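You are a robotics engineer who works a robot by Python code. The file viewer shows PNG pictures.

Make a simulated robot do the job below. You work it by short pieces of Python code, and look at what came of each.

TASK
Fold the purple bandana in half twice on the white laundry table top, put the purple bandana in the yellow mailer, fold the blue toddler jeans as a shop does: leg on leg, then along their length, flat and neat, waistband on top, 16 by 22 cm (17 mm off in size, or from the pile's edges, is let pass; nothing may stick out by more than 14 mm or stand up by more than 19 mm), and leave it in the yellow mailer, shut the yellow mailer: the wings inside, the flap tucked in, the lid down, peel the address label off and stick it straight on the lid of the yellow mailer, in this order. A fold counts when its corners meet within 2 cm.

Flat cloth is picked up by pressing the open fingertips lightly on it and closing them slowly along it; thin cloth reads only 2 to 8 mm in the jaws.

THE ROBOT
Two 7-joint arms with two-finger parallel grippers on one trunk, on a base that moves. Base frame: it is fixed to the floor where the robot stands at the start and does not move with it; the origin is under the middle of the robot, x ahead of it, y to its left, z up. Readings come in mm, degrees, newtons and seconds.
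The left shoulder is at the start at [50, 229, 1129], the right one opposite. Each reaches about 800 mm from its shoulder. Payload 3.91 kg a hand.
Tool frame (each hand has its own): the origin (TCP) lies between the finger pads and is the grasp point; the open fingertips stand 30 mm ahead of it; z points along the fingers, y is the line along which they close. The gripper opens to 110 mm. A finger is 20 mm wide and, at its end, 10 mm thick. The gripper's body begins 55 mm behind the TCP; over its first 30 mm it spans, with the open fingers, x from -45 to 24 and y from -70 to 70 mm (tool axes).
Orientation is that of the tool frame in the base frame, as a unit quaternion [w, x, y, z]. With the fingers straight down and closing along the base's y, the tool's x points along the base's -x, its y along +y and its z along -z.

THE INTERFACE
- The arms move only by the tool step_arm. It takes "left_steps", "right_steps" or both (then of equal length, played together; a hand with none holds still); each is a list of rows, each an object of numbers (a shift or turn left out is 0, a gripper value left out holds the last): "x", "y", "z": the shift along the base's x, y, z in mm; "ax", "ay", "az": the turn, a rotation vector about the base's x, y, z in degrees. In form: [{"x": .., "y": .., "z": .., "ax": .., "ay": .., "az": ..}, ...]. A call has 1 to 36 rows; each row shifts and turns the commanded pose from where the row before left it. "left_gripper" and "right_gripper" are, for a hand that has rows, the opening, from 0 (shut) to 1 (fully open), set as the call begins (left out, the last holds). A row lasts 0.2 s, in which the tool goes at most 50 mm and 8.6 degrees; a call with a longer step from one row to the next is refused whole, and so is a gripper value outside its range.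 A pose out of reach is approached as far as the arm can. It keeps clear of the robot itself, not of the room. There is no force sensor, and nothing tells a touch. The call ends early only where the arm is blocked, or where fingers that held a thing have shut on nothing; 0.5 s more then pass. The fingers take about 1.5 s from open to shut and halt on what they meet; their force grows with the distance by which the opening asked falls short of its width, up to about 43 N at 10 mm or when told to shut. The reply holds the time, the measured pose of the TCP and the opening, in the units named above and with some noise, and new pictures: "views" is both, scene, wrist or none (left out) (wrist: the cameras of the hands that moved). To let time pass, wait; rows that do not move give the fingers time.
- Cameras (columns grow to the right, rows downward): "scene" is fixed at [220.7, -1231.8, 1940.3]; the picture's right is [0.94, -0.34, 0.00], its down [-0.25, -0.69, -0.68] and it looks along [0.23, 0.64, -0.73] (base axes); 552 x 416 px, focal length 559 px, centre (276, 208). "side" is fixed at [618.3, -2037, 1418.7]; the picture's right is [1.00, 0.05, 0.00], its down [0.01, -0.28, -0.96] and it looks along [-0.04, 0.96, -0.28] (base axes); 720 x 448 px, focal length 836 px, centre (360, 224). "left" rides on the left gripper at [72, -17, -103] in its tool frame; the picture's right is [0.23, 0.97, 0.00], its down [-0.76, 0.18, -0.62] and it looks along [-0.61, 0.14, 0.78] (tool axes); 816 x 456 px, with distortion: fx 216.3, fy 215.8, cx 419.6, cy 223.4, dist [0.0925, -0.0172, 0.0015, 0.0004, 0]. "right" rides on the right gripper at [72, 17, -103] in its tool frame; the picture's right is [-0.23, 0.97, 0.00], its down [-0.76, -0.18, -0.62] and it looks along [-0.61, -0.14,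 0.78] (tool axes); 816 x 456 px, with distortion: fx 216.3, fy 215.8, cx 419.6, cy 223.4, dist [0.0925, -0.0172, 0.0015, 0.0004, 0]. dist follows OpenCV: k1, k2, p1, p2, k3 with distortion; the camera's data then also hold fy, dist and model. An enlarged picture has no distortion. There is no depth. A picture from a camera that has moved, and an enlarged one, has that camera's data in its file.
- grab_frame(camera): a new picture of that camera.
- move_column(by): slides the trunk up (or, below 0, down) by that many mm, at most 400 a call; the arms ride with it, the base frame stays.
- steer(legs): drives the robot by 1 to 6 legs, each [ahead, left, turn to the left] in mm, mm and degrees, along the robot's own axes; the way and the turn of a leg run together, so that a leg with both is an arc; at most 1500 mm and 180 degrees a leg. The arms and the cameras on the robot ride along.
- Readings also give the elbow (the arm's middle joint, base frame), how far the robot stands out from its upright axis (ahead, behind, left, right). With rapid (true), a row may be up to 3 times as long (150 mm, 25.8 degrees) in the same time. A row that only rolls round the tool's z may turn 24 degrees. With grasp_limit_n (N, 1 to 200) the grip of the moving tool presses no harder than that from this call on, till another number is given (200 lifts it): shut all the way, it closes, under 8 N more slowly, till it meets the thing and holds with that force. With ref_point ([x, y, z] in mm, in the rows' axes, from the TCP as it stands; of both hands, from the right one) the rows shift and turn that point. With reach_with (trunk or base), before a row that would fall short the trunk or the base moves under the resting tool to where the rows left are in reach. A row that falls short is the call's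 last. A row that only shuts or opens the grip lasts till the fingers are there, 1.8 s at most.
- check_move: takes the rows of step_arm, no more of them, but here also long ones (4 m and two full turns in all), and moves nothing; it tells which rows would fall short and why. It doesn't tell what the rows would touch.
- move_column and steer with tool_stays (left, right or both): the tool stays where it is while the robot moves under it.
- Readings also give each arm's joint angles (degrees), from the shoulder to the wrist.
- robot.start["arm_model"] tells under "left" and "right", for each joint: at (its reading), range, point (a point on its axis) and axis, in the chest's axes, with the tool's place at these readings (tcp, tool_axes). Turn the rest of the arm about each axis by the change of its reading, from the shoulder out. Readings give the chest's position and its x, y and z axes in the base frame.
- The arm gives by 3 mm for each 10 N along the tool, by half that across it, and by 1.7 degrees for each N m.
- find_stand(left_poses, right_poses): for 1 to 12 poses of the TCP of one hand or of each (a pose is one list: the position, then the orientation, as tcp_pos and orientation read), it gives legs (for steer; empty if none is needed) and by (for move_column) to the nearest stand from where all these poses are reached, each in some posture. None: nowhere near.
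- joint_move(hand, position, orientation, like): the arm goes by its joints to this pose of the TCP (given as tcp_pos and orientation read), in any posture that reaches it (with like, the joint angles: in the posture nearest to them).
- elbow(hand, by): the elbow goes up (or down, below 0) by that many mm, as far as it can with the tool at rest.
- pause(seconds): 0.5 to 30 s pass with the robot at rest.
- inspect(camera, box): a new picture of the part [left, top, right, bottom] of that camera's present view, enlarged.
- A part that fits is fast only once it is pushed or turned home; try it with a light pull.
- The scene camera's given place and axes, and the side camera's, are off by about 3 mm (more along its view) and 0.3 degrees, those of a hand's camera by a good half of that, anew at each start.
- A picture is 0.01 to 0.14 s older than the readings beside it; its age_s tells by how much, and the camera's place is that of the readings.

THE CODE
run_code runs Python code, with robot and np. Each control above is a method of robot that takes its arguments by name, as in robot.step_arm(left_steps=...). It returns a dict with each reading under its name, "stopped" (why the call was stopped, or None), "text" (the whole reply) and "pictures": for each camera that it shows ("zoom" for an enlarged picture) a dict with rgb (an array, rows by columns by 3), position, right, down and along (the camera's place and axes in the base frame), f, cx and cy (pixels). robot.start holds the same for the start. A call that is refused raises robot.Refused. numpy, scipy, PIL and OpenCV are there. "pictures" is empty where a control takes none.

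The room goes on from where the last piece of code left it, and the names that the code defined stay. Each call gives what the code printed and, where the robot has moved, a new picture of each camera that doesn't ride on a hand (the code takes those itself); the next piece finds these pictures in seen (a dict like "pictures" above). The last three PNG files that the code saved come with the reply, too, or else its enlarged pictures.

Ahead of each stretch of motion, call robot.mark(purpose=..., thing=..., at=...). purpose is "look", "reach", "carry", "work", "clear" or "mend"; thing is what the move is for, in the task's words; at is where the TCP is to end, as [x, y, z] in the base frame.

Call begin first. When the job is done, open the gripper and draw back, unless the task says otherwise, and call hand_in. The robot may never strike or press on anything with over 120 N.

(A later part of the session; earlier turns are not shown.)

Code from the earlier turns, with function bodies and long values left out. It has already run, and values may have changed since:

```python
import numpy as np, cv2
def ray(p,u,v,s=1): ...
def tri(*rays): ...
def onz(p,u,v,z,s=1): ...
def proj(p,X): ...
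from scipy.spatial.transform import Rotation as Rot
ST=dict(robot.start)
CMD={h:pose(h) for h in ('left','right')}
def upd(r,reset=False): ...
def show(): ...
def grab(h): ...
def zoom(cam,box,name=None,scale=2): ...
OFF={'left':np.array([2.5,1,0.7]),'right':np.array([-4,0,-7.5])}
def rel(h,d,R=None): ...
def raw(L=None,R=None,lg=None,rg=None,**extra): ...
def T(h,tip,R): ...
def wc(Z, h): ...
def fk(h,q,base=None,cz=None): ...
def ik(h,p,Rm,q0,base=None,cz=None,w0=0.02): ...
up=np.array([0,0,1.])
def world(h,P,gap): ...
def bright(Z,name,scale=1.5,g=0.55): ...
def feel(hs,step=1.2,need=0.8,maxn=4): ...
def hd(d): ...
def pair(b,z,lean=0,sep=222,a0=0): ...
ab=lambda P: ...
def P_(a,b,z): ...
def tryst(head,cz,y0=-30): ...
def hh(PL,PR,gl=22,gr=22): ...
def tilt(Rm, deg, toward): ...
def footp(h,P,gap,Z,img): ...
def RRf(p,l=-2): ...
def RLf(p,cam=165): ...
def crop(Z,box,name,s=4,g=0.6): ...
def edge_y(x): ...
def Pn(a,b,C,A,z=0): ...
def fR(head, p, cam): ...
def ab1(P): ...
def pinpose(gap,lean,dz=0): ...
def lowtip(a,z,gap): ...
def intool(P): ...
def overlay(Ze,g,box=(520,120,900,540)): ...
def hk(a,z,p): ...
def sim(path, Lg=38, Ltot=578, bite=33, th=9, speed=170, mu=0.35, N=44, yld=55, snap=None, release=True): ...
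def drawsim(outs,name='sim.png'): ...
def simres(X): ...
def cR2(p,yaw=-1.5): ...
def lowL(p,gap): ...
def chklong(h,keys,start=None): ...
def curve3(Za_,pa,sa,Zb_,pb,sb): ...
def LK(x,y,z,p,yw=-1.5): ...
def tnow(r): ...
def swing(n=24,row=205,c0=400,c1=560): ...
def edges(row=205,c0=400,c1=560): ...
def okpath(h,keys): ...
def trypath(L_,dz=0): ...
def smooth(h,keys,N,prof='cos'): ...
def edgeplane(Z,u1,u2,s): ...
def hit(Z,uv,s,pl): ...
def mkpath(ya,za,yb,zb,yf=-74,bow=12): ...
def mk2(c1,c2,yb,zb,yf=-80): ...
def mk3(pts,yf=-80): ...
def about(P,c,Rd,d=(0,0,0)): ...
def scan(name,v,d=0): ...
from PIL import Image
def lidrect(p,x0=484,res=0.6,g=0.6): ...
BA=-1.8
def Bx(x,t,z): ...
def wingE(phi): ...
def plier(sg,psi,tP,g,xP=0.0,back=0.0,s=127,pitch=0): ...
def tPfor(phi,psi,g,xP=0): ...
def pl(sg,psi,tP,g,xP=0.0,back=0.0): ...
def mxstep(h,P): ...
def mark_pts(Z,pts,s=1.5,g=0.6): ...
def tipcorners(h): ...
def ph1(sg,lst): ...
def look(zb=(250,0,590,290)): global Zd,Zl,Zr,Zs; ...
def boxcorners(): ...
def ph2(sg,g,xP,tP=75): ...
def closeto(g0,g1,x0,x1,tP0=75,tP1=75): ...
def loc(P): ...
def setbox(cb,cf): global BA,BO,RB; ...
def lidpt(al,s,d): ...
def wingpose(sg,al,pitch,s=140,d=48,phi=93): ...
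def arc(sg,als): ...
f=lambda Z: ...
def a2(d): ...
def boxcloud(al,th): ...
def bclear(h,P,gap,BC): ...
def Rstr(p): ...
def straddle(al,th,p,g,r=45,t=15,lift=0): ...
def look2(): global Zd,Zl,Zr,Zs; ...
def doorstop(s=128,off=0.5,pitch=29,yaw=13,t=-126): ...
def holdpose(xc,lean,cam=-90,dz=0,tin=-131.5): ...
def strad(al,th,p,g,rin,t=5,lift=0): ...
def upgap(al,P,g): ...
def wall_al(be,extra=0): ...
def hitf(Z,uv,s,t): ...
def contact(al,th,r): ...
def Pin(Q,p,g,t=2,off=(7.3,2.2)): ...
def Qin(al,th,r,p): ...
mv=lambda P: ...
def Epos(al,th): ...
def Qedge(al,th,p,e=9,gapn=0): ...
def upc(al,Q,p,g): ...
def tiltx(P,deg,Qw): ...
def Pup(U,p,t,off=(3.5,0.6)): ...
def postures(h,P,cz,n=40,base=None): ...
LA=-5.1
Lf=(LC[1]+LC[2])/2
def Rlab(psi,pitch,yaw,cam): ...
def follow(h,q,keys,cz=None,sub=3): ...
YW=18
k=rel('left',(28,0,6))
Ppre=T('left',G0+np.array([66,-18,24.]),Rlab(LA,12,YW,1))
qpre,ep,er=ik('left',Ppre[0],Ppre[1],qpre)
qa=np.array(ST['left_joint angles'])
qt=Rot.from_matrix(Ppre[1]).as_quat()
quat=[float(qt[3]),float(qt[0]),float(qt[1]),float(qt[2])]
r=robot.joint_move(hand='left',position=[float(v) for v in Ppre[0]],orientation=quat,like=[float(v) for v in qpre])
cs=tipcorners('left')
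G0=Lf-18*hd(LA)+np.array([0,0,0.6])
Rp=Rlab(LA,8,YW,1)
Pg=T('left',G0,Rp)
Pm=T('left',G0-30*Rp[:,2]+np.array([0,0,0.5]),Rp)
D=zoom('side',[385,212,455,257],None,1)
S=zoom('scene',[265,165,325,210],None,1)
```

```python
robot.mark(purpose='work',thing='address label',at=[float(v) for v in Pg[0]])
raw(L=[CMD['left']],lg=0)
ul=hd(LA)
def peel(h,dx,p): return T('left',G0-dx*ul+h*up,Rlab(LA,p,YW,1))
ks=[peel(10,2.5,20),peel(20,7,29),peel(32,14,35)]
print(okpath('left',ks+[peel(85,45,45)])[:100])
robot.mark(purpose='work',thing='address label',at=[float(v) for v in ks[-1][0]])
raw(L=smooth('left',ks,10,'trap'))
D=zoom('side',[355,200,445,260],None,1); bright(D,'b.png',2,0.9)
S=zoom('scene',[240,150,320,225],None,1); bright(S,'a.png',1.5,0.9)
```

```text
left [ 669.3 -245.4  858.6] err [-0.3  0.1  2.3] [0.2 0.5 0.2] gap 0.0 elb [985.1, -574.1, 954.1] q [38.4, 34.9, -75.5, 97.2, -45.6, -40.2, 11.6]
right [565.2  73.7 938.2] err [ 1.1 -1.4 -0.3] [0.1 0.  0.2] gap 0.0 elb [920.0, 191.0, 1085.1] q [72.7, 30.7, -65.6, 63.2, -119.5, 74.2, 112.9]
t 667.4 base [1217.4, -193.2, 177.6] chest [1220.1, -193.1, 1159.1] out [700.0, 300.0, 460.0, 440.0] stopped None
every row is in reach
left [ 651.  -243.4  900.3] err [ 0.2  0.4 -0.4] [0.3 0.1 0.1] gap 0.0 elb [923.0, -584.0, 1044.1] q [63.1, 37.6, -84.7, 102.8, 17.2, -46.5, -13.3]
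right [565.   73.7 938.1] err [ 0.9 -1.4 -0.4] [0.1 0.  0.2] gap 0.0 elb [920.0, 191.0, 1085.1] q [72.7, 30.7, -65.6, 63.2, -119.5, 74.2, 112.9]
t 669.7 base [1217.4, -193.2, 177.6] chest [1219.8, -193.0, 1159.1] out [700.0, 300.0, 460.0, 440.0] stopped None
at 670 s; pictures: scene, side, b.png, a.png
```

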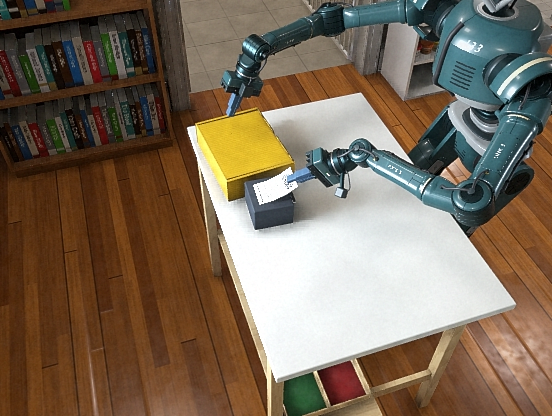

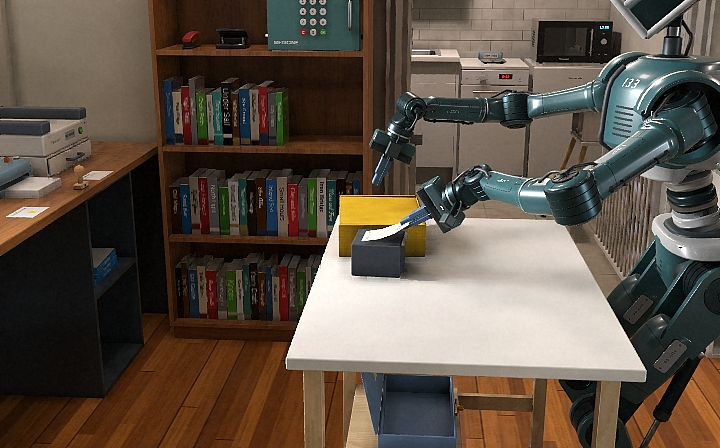

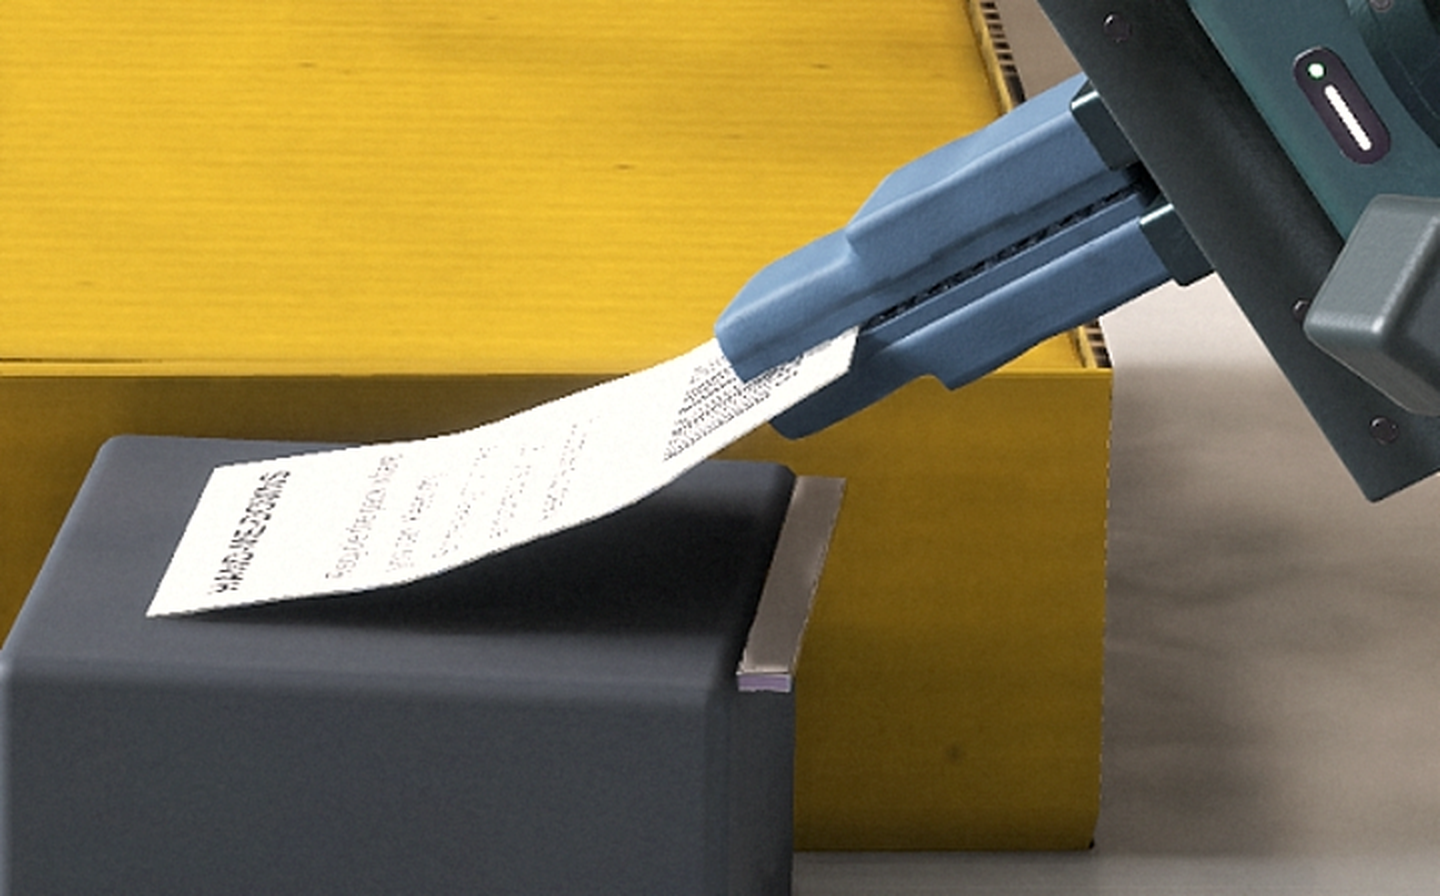

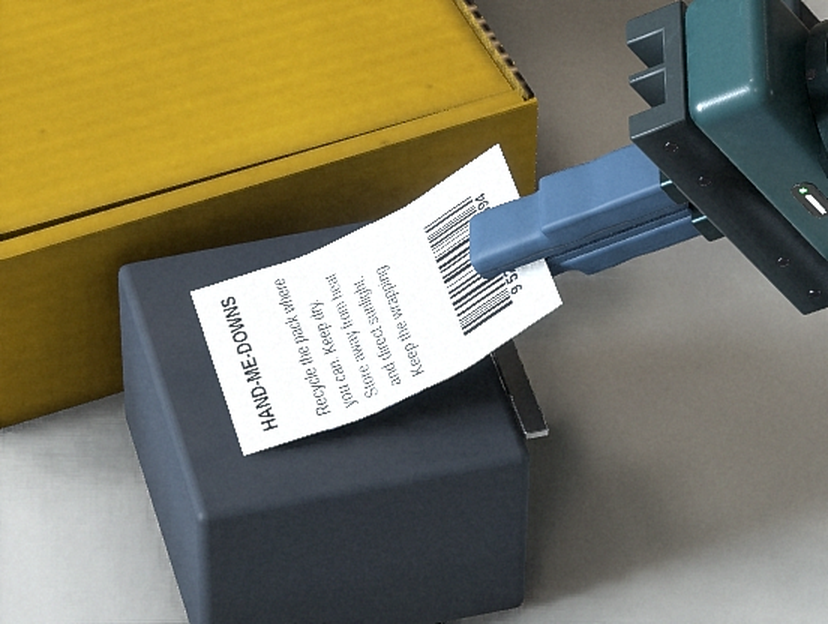

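```python
k1=peel(62,20,28); k2=T('left',(G0+Bx(141,0,0))/2*np.array([1,1,0])+np.array([-6,-20,935.]),Rlab((LA+BA)/2,20,YW,1)); k3=T('left',Bx(141,0,58),Rlab(BA,17,YW,1))
PL=smooth('left',[k1,k2,k3],20,'cos'); print(mxstep('left',PL),okpath('left',PL)[:80],min(hh(P,CMD['right'],0,0) for P in PL))
robot.mark(purpose='carry',thing='address label',at=[float(v) for v in k3[0]])
raw(L=PL)
D=zoom('side',[335,170,445,235],None,1); bright(D,'b.png',2,0.9)
S=zoom('scene',[195,85,315,185],None,1); bright(S,'a.png',2,0.9)
Zr=wc(grab('right'),'right'); Zl=wc(grab('left'),'left'); Image.fromarray(np.hstack([Zl['rgb'],Zr['rgb']]).astype(np.uint8)).save('c.png')
```

```text
(np.float64(31.7), np.float64(2.7)) every row is in reach (57, 'f+', 'back')
left [638.4 -15.3 924. ] err [ 0.6 -0.  -0.1] [ 0.1 -0.1  0.2] gap 0.0 elb [901.1, -350.0, 1003.0] q [58.7, -7.3, -83.8, 67.5, -15.6, -61.5, -0.1]
right [565.   73.7 938.1] err [ 0.9 -1.4 -0.4] [0.1 0.  0.2] gap 0.0 elb [920.0, 191.0, 1085.1] q [72.6, 30.7, -65.6, 63.2, -119.5, 74.2, 112.9]
t 673.9 base [1217.4, -193.2, 177.6] chest [1219.8, -192.8, 1159.8] out [700.0, 300.0, 300.0, 440.0] stopped None
at 674 s; pictures: scene, side, b.png, a.png, c.png
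```

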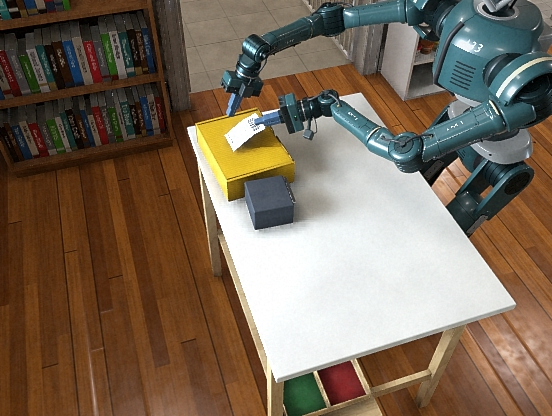

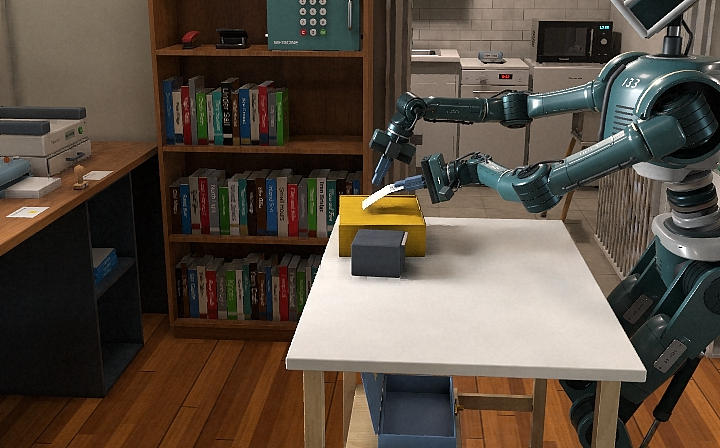

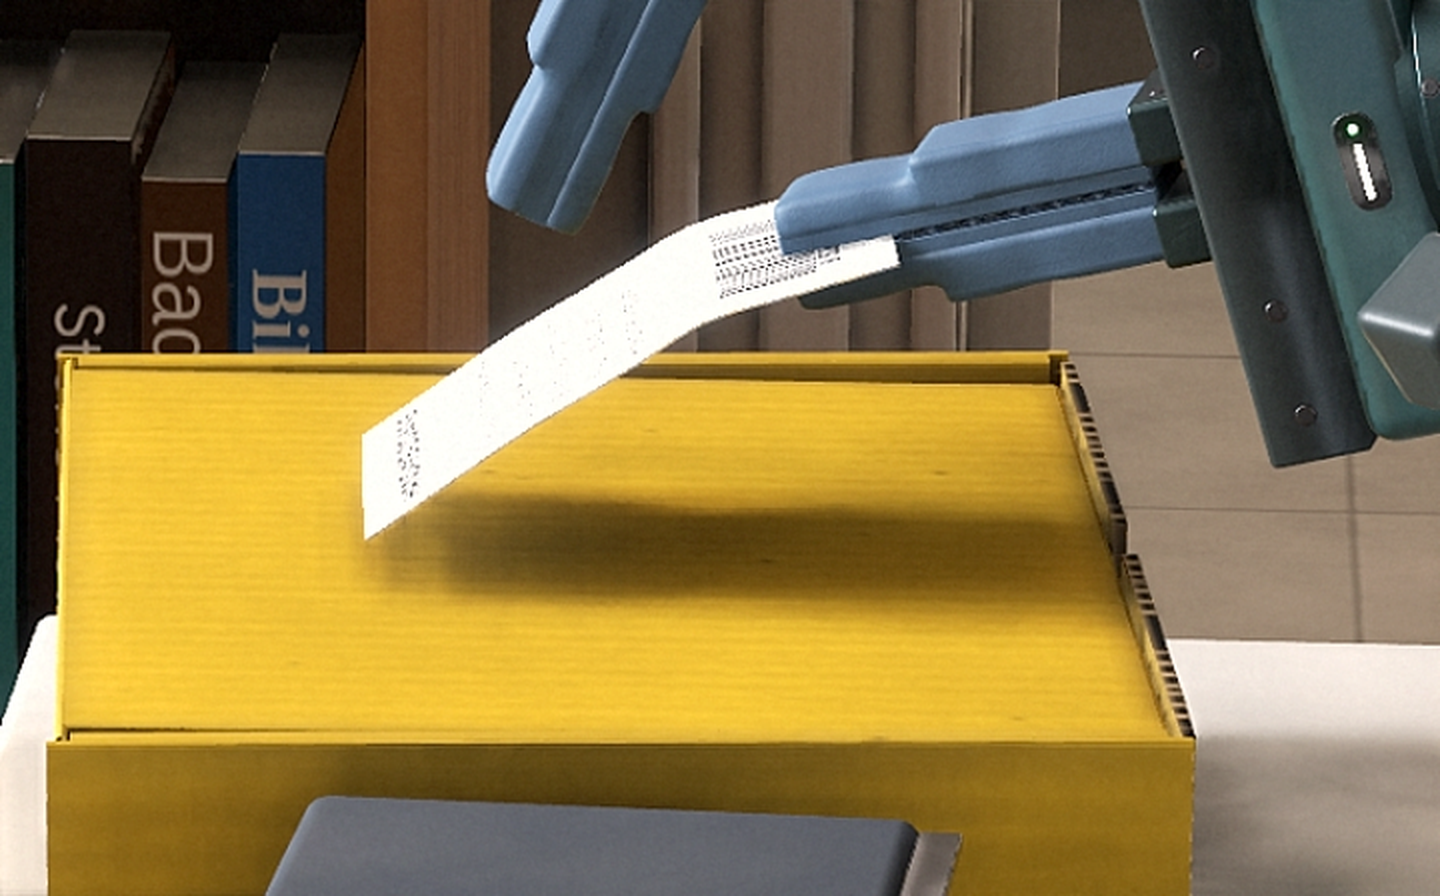

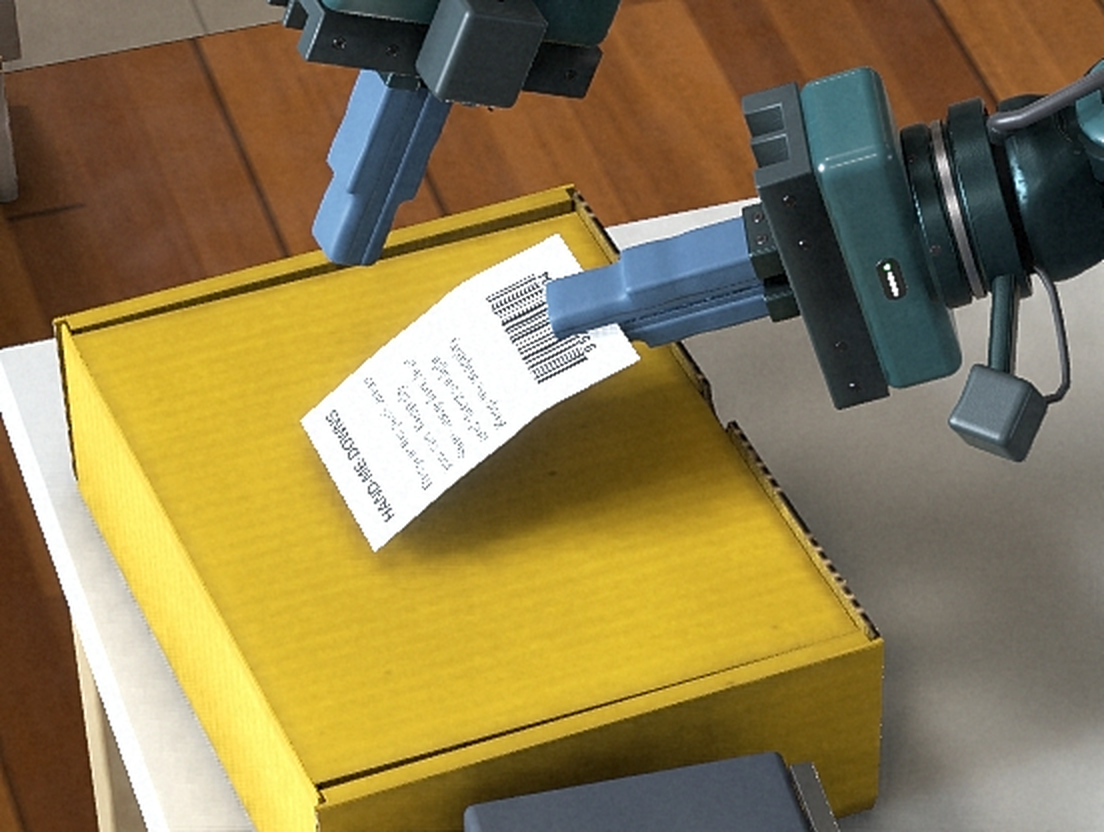

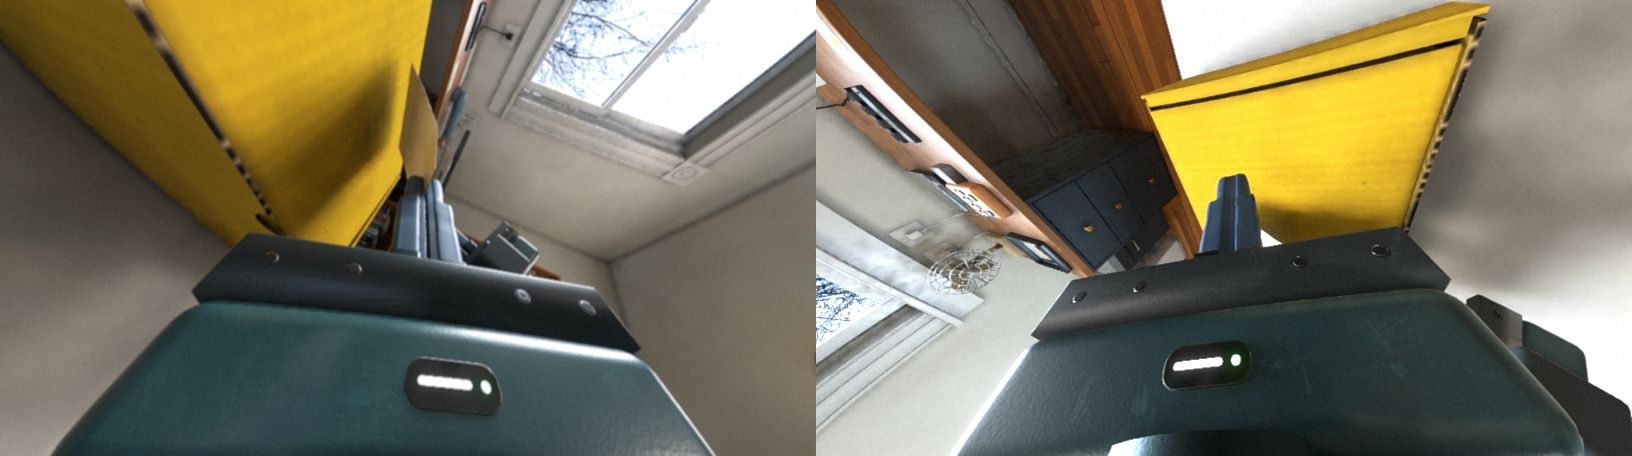

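```python
def tl(s_,d_):
    X,e=tri(ray(S,*s_,2),ray(D,*d_,2)); return loc(X).round(1),e
for nm,s_,d_ in (('rear+y',(301,420),(363,434)),('rear-y',(376,551),(365,540)),('front-y',(640,357),(900,268)),('box back-y',(319,808),(48,743)),('box front-y',(882,640),(1196,739)),('box back+y',(54,319),(58,353)),('box front+y',(572,184),(1068,352)),('lid front+y',(573,214),(1057,385))):
    print(nm,*tl(s_,d_))
print('front+y',loc(onz(S,559,234,858.5+62,2)) if False else '', np.round([loc(c) for c in tipcorners('left')],1))
```

```text
rear+y [57.7 38.4  9.9] [0.1, 0.1]
rear-y [ 57.4 -38.    9.8] [0.3, 0.3]
front-y [157.6 -35.7  61.9] [0.4, 0.4]
box back-y [  -1.  -140.2    0.4] [0.2, 0.2]
box front-y [ 205.2 -137.4   -0.4] [0.3, 0.3]
box back+y [ -3.1 139.1   0.3] [0.1, 0.1]
box front+y [203.2 141.3  -0.6] [0.3, 0.3]
lid front+y [199.5 129.8  -5. ] [1.0, 1.0]
front+y  [[144.6   9.4  58.8]
 [147.5   9.4  49.2]
 [138.7  -9.7  56.9]
 [141.6  -9.6  47.3]
 [144.6   9.4  58.8]
 [141.6   9.4  68.3]
 [138.7  -9.7  56.9]
 [135.8  -9.7  66.4]]
at 674 s; pictures: none, as the robot has not moved
```

```python
BA2=BA+0.2
def LP(x,z,p,t=0.3): return T('left',Bx(x,t,z),Rlab(BA2,p,YW,1))
kL=[LP(130,47,17),LP(133,33,19),LP(136.5,21,21),LP(137.5,14.5,22)]
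def RP(x,t,z,p=66):  # (x,z): lowest (outer) corner of the shut fingertips
    tc=np.array([x,z])-10*a2(p-90)-np.array([2.5,0.6]); return T('right',Bx(tc[0],t,tc[1]),Rstr(p))
kR=[RP(72,55,36),RP(64,12,24),RP(63,0,8)]
N=16; PL=smooth('left',kL,11)+[kL[-1]]*(N-11); PR=[CMD['right']]*3+smooth('right',kR,N-3)
print(okpath('left',kL)[:60],okpath('right',kR+[RP(63,0,-6)])[:160],[hh(a,b,0,0)[0] for a,b in zip(PL,PR)])
print([loc(P[0]+30*P[1][:,2]+OFF['right']).round().tolist() for P in PR[::2]]); print([loc(P[0]+30*P[1][:,2]+OFF['left']).round().tolist() for P in PL[::2]])
```

```text
every row is in reach every row is in reach [57, 57, 57, 58, 60, 63, 61, 59, 55, 50, 47, 44, 40, 35, 34, 33]
[[90.0, 85.0, 45.0], [90.0, 85.0, 45.0], [88.0, 84.0, 45.0], [75.0, 74.0, 43.0], [60.0, 52.0, 39.0], [53.0, 20.0, 31.0], [52.0, 4.0, 19.0], [51.0, 0.0, 12.0]]
[[141.0, 0.0, 58.0], [135.0, 0.0, 55.0], [130.0, 0.0, 44.0], [135.0, 0.0, 26.0], [137.0, 0.0, 16.0], [137.0, 0.0, 14.0], [138.0, 0.0, 14.0], [138.0, 0.0, 14.0]]
at 674 s; pictures: scene, side
```

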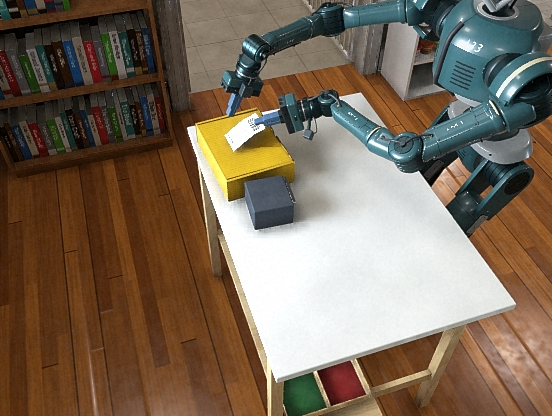

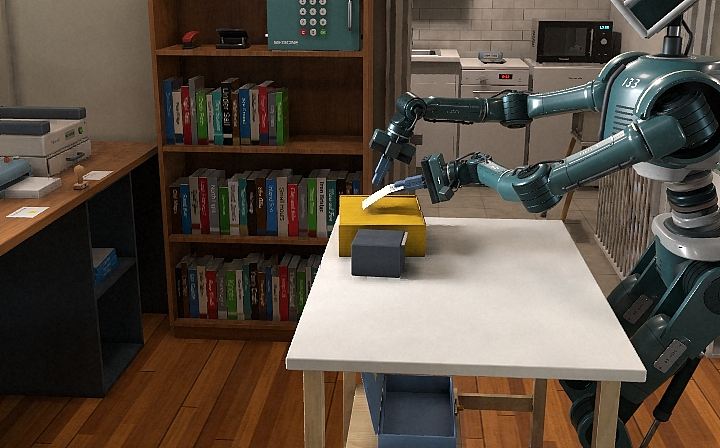

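```python
robot.mark(purpose='carry',thing='address label',at=[float(v) for v in kL[-1][0]])
raw(L=PL,R=PR)
D=zoom('side',[345,175,435,232],None,1); bright(D,'b.png',2,0.9)
S=zoom('scene',[205,105,295,180],None,1); bright(S,'a.png',2,0.9)
```

```text
left [633.5 -15.1 883.2] err [0.1 0.  0.2] [-0.2 -0.1 -0. ] gap 0.0 elb [910.1, -341.0, 994.0] q [56.3, -9.0, -83.3, 61.1, -13.6, -56.9, 0.2]
right [532.2 -13.1 904.5] err [ 1.5 -1.  -0.5] [0.1 0.2 0.2] gap 0.0 elb [886.9, 107.0, 1080.9] q [73.6, 14.1, -68.5, 45.9, -123.1, 68.8, 114.3]
t 677.2 base [1217.4, -193.2, 177.6] chest [1219.8, -192.8, 1159.8] out [720.0, 300.0, 300.0, 360.0] stopped None
at 677 s; pictures: scene, side, b.png, a.png
```

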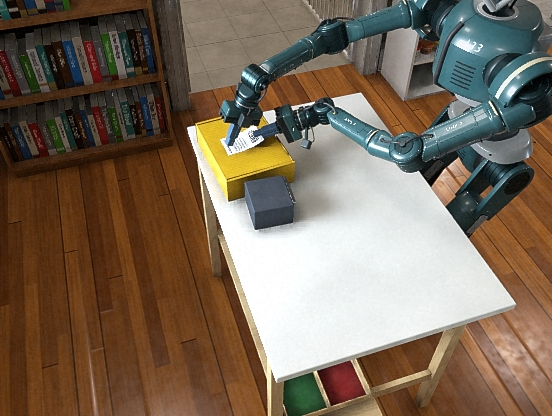

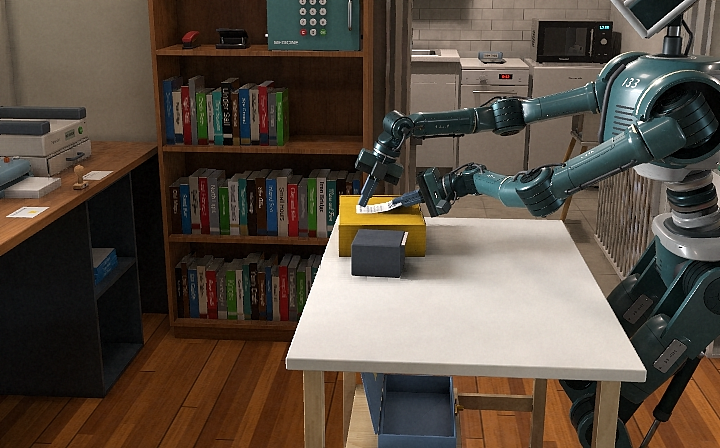

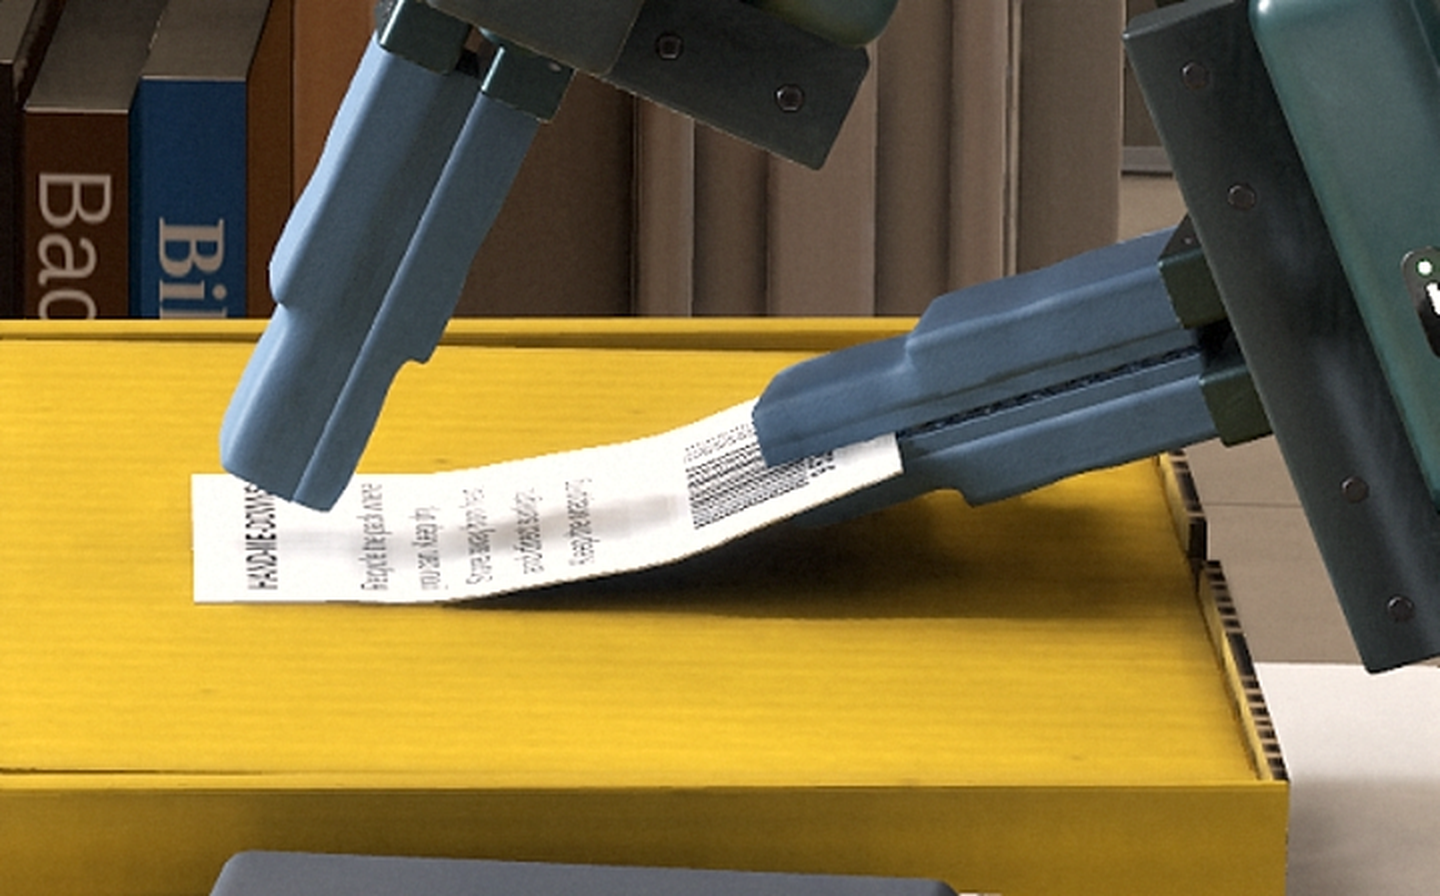

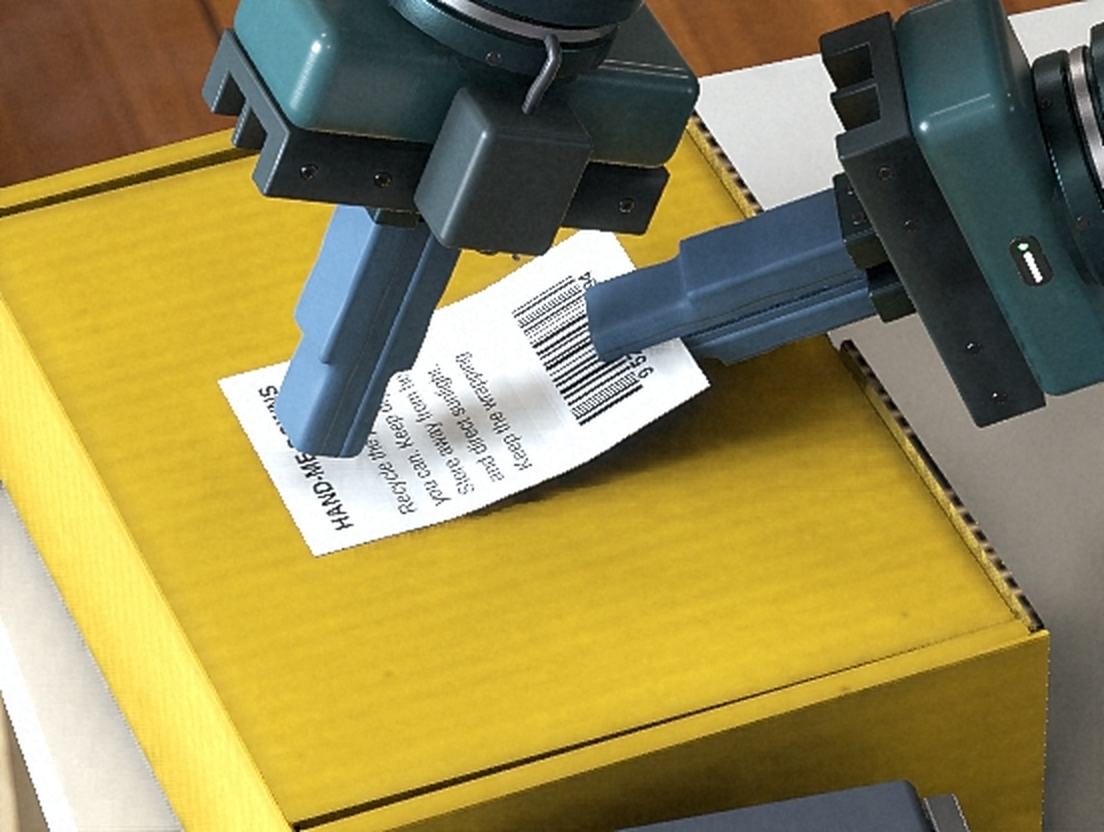

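```python
for nm,s_,d_ in (('rear+y',(218,381),(191,475)),('rear-y',(315,557),(194,602)),('front-y',(710,384),(904,471)),('box front-y',(1047,633),(1289,782))):
    print(nm,*tl(s_,d_))
kP=RP(63,0,-6.5)
robot.mark(purpose='work',thing='address label',at=[float(v) for v in kP[0]])
raw(R=smooth('right',[kP],5)+[kP])
D=zoom('side',[345,175,435,232],None,1); bright(D,'b.png',2,0.9)
```

```text
rear+y [41.5 38.8 -0.1] [0.0, 0.0]
rear-y [ 41.4 -37.4  -0.2] [0.1, 0.1]
front-y [152.9 -36.7  20.8] [0.1, 0.1]
box front-y [ 204.7 -138.    -0.3] [0.3, 0.3]
left [633.5 -15.3 883.3] err [ 0.1 -0.2  0.3] [ 0.1  0.1 -0.1] gap 0.0 elb [909.9, -341.0, 993.0] q [56.2, -9.0, -83.3, 60.9, -13.9, -56.5, 0.6]
right [531.9 -13.1 896.9] err [ 1.2 -1.   6.4] [-0.1  0.2  0.1] gap 0.0 elb [887.1, 104.9, 1077.8] q [73.1, 13.6, -68.5, 44.6, -123.1, 67.7, 113.8]
t 678.7 base [1217.4, -193.1, 177.6] chest [1220.6, -193.2, 1159.9] out [720.0, 300.0, 300.0, 350.0] stopped None
at 679 s; pictures: scene, side, b.png
```

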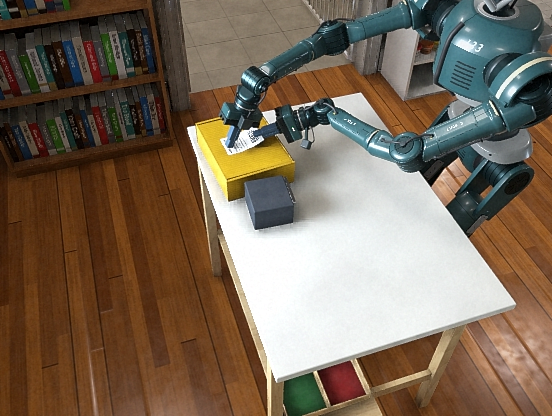

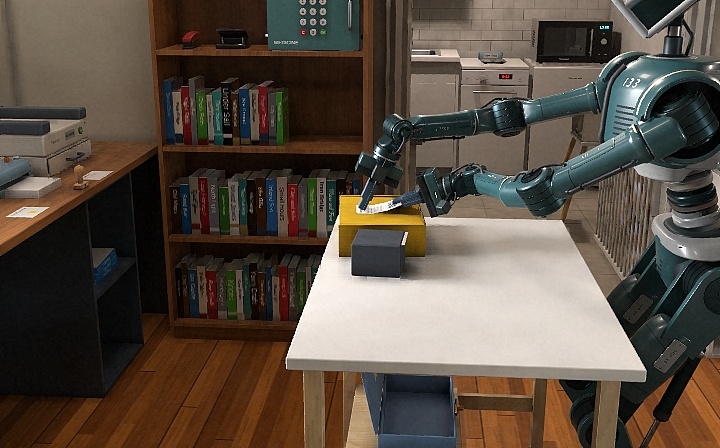

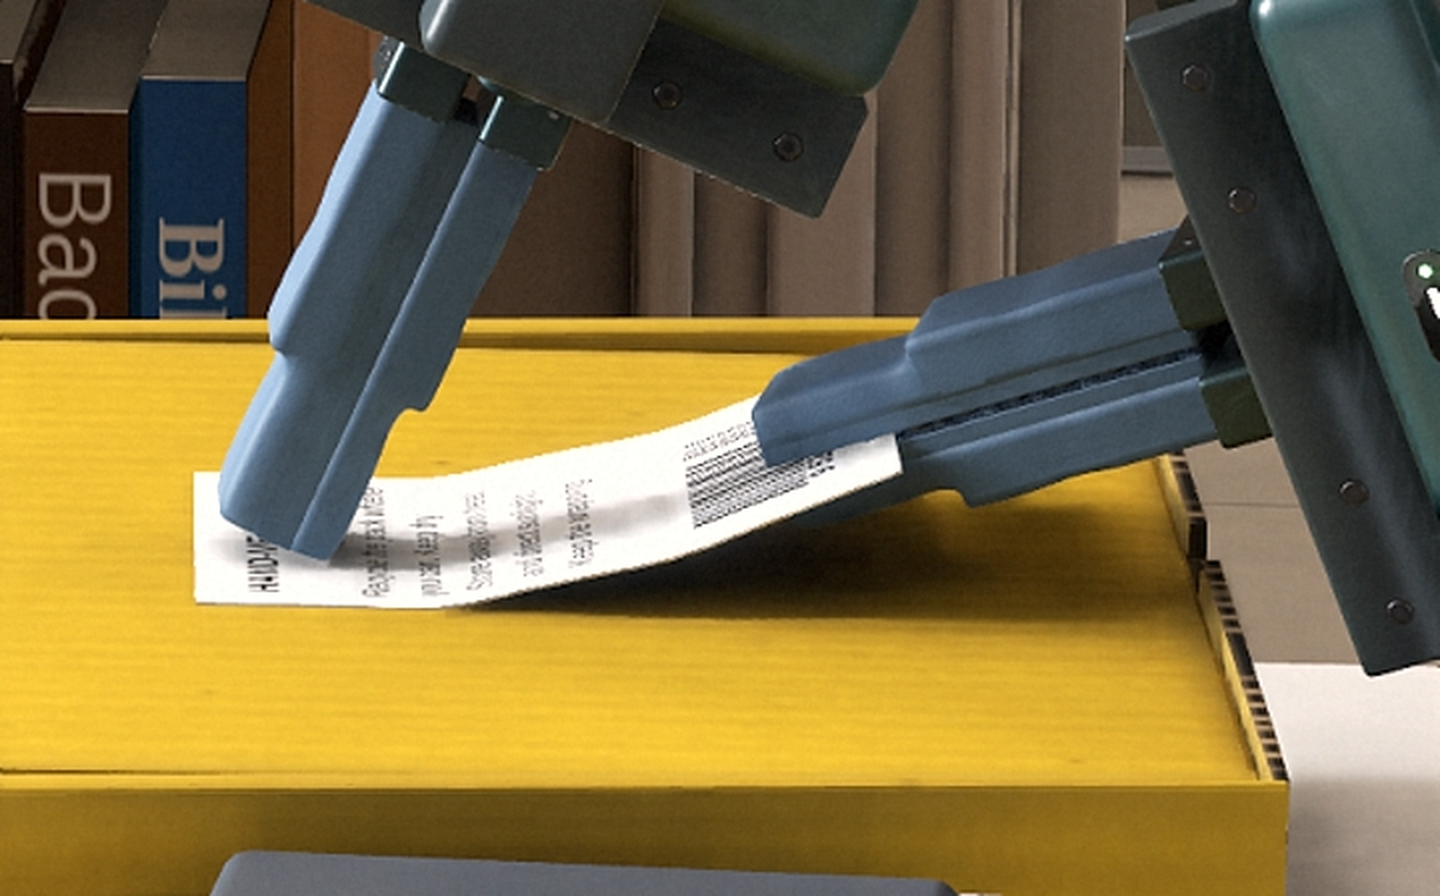

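```python
k1=LP(137.5,15.5,22); k2=LP(168,18,22,-2); k3=T('left',Bx(265,-70,45),Rlab(BA2-5,22,YW,1))
PL=[k1]*2; c0=CMD['left']; CMD['left']=k1; PL+=smooth('left',[k2,k3],13); CMD['left']=c0
print(okpath('left',[k2,k3])[:60],mxstep('left',PL))
robot.mark(purpose='clear',thing='address label',at=[float(v) for v in k3[0]])
raw(L=PL,lg=13)
D=zoom('side',[345,175,435,232],None,1); bright(D,'b.png',2,0.9)
S=zoom('scene',[205,105,295,180],None,1); bright(S,'a.png',2,0.9)
```

```text
every row is in reach (np.float64(23.0), np.float64(1.0))
left [764.1 -79.3 913.2] err [-0.1  0.6 -0.3] [ 0.2 -0.  -0.1] gap 13.3 elb [916.0, -442.2, 968.0] q [51.7, 9.7, -88.1, 105.0, -15.1, -77.5, -2.8]
right [531.8 -13.1 897. ] err [ 1.1 -1.   6.5] [-0.1  0.2  0.1] gap 0.0 elb [887.2, 105.0, 1077.0] q [73.1, 13.6, -68.5, 44.6, -123.1, 67.7, 113.8]
t 682.5 base [1217.4, -193.2, 177.6] chest [1220.9, -193.4, 1158.8] out [720.0, 300.0, 310.0, 350.0] stopped None
at 683 s; pictures: scene, side, b.png, a.png
```

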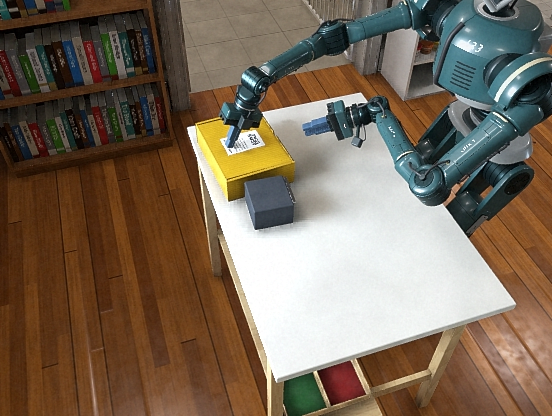

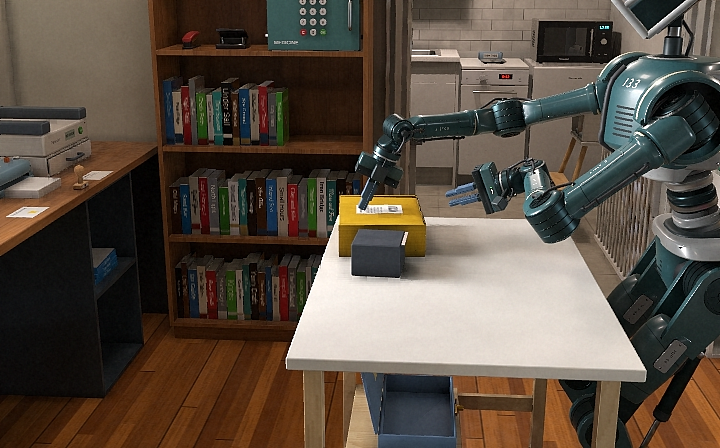

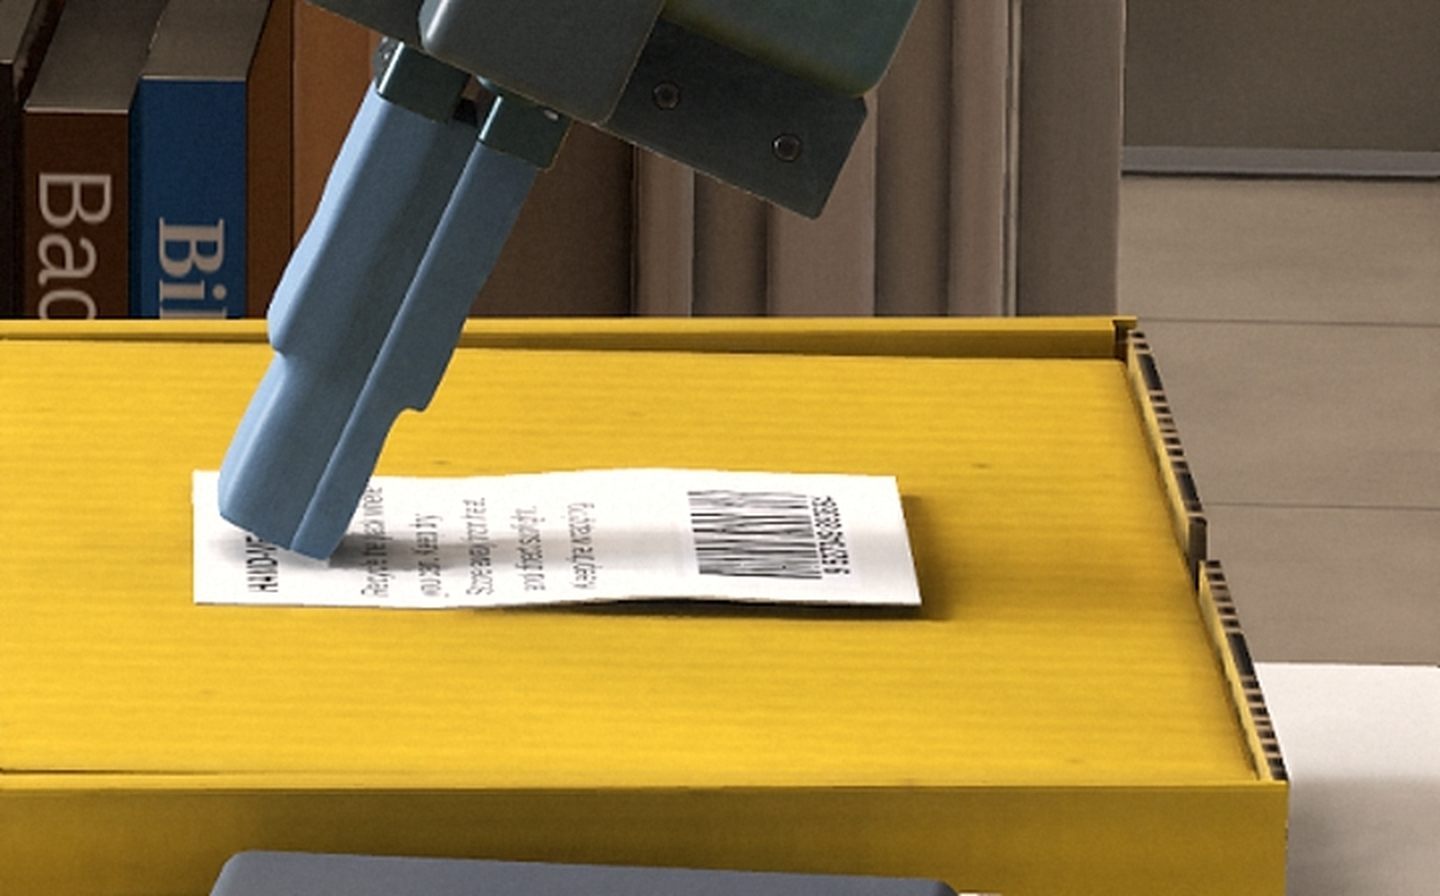

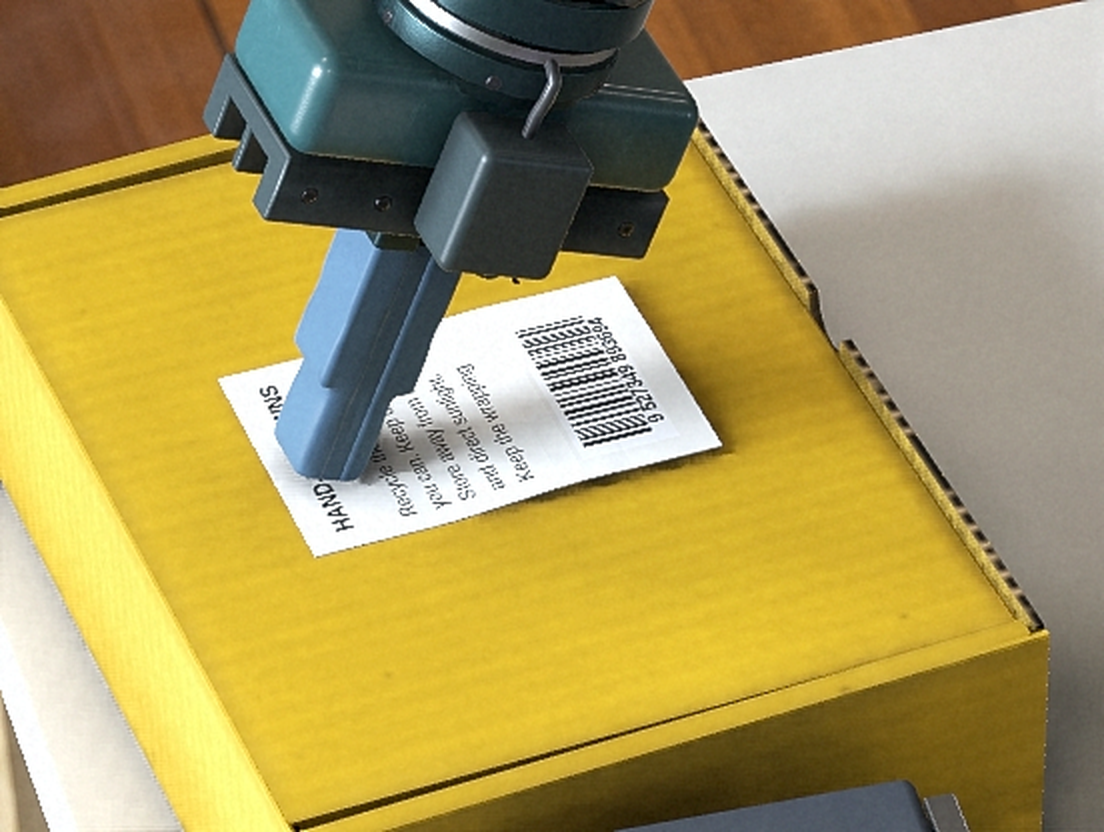

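```python
def chain(h,segs):
    c0=CMD[h]; out=[]
    for ks,n,hold in segs:
        out+=smooth(h,ks,n)+[ks[-1]]*hold; CMD[h]=ks[-1]
    CMD[h]=c0; return out
a=[RP(64,0,4),RP(81,0,11),RP(98,0,4),RP(99,0,-6.5)]; b=[RP(100,0,3),RP(118,0,10),RP(136,0,3),RP(137,0,-7.5)]
robot.mark(purpose='work',thing='address label',at=[float(v) for v in a[-1][0]])
raw(R=chain('right',[(a,9,2)]))
D1=zoom('side',[345,185,435,232],None,1); bright(D1,'a.png',2,0.9)
robot.mark(purpose='work',thing='address label',at=[float(v) for v in b[-1][0]])
raw(R=chain('right',[(b,9,2)]))
D=zoom('side',[345,185,435,232],None,1); bright(D,'b.png',2,0.9)
```

```text
left [763.9 -79.3 913.1] err [-0.3  0.6 -0.4] [ 0.2 -0.  -0.1] gap 13.3 elb [916.0, -442.2, 968.0] q [51.7, 9.7, -88.1, 105.0, -15.1, -77.5, -2.8]
right [567.4 -11.2 895.6] err [ 0.8 -1.3  5.1] [-0.1  0.1  0.1] gap 0.0 elb [904.0, 146.0, 1064.0] q [70.0, 21.6, -69.2, 61.6, -124.9, 71.5, 122.0]
t 684.8 base [1217.4, -193.2, 177.6] chest [1220.6, -193.4, 1158.9] out [690.0, 300.0, 310.0, 400.0] stopped None
left [763.8 -79.2 913.1] err [-0.4  0.7 -0.4] [ 0.2 -0.  -0.1] gap 13.3 elb [917.1, -442.0, 969.0] q [51.6, 9.7, -88.2, 104.9, -15.3, -77.4, -2.7]
right [605.4  -8.8 893.9] err [ 0.9 -1.1  4.4] [-0.1  0.   0.1] gap 0.0 elb [921.0, 179.1, 1060.0] q [67.8, 28.2, -70.7, 75.3, -125.7, 73.7, 129.0]
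t 687.1 base [1217.4, -193.2, 177.6] chest [1220.6, -193.1, 1159.8] out [650.0, 300.0, 310.0, 430.0] stopped None
at 687 s; pictures: scene, side, a.png, b.png
```

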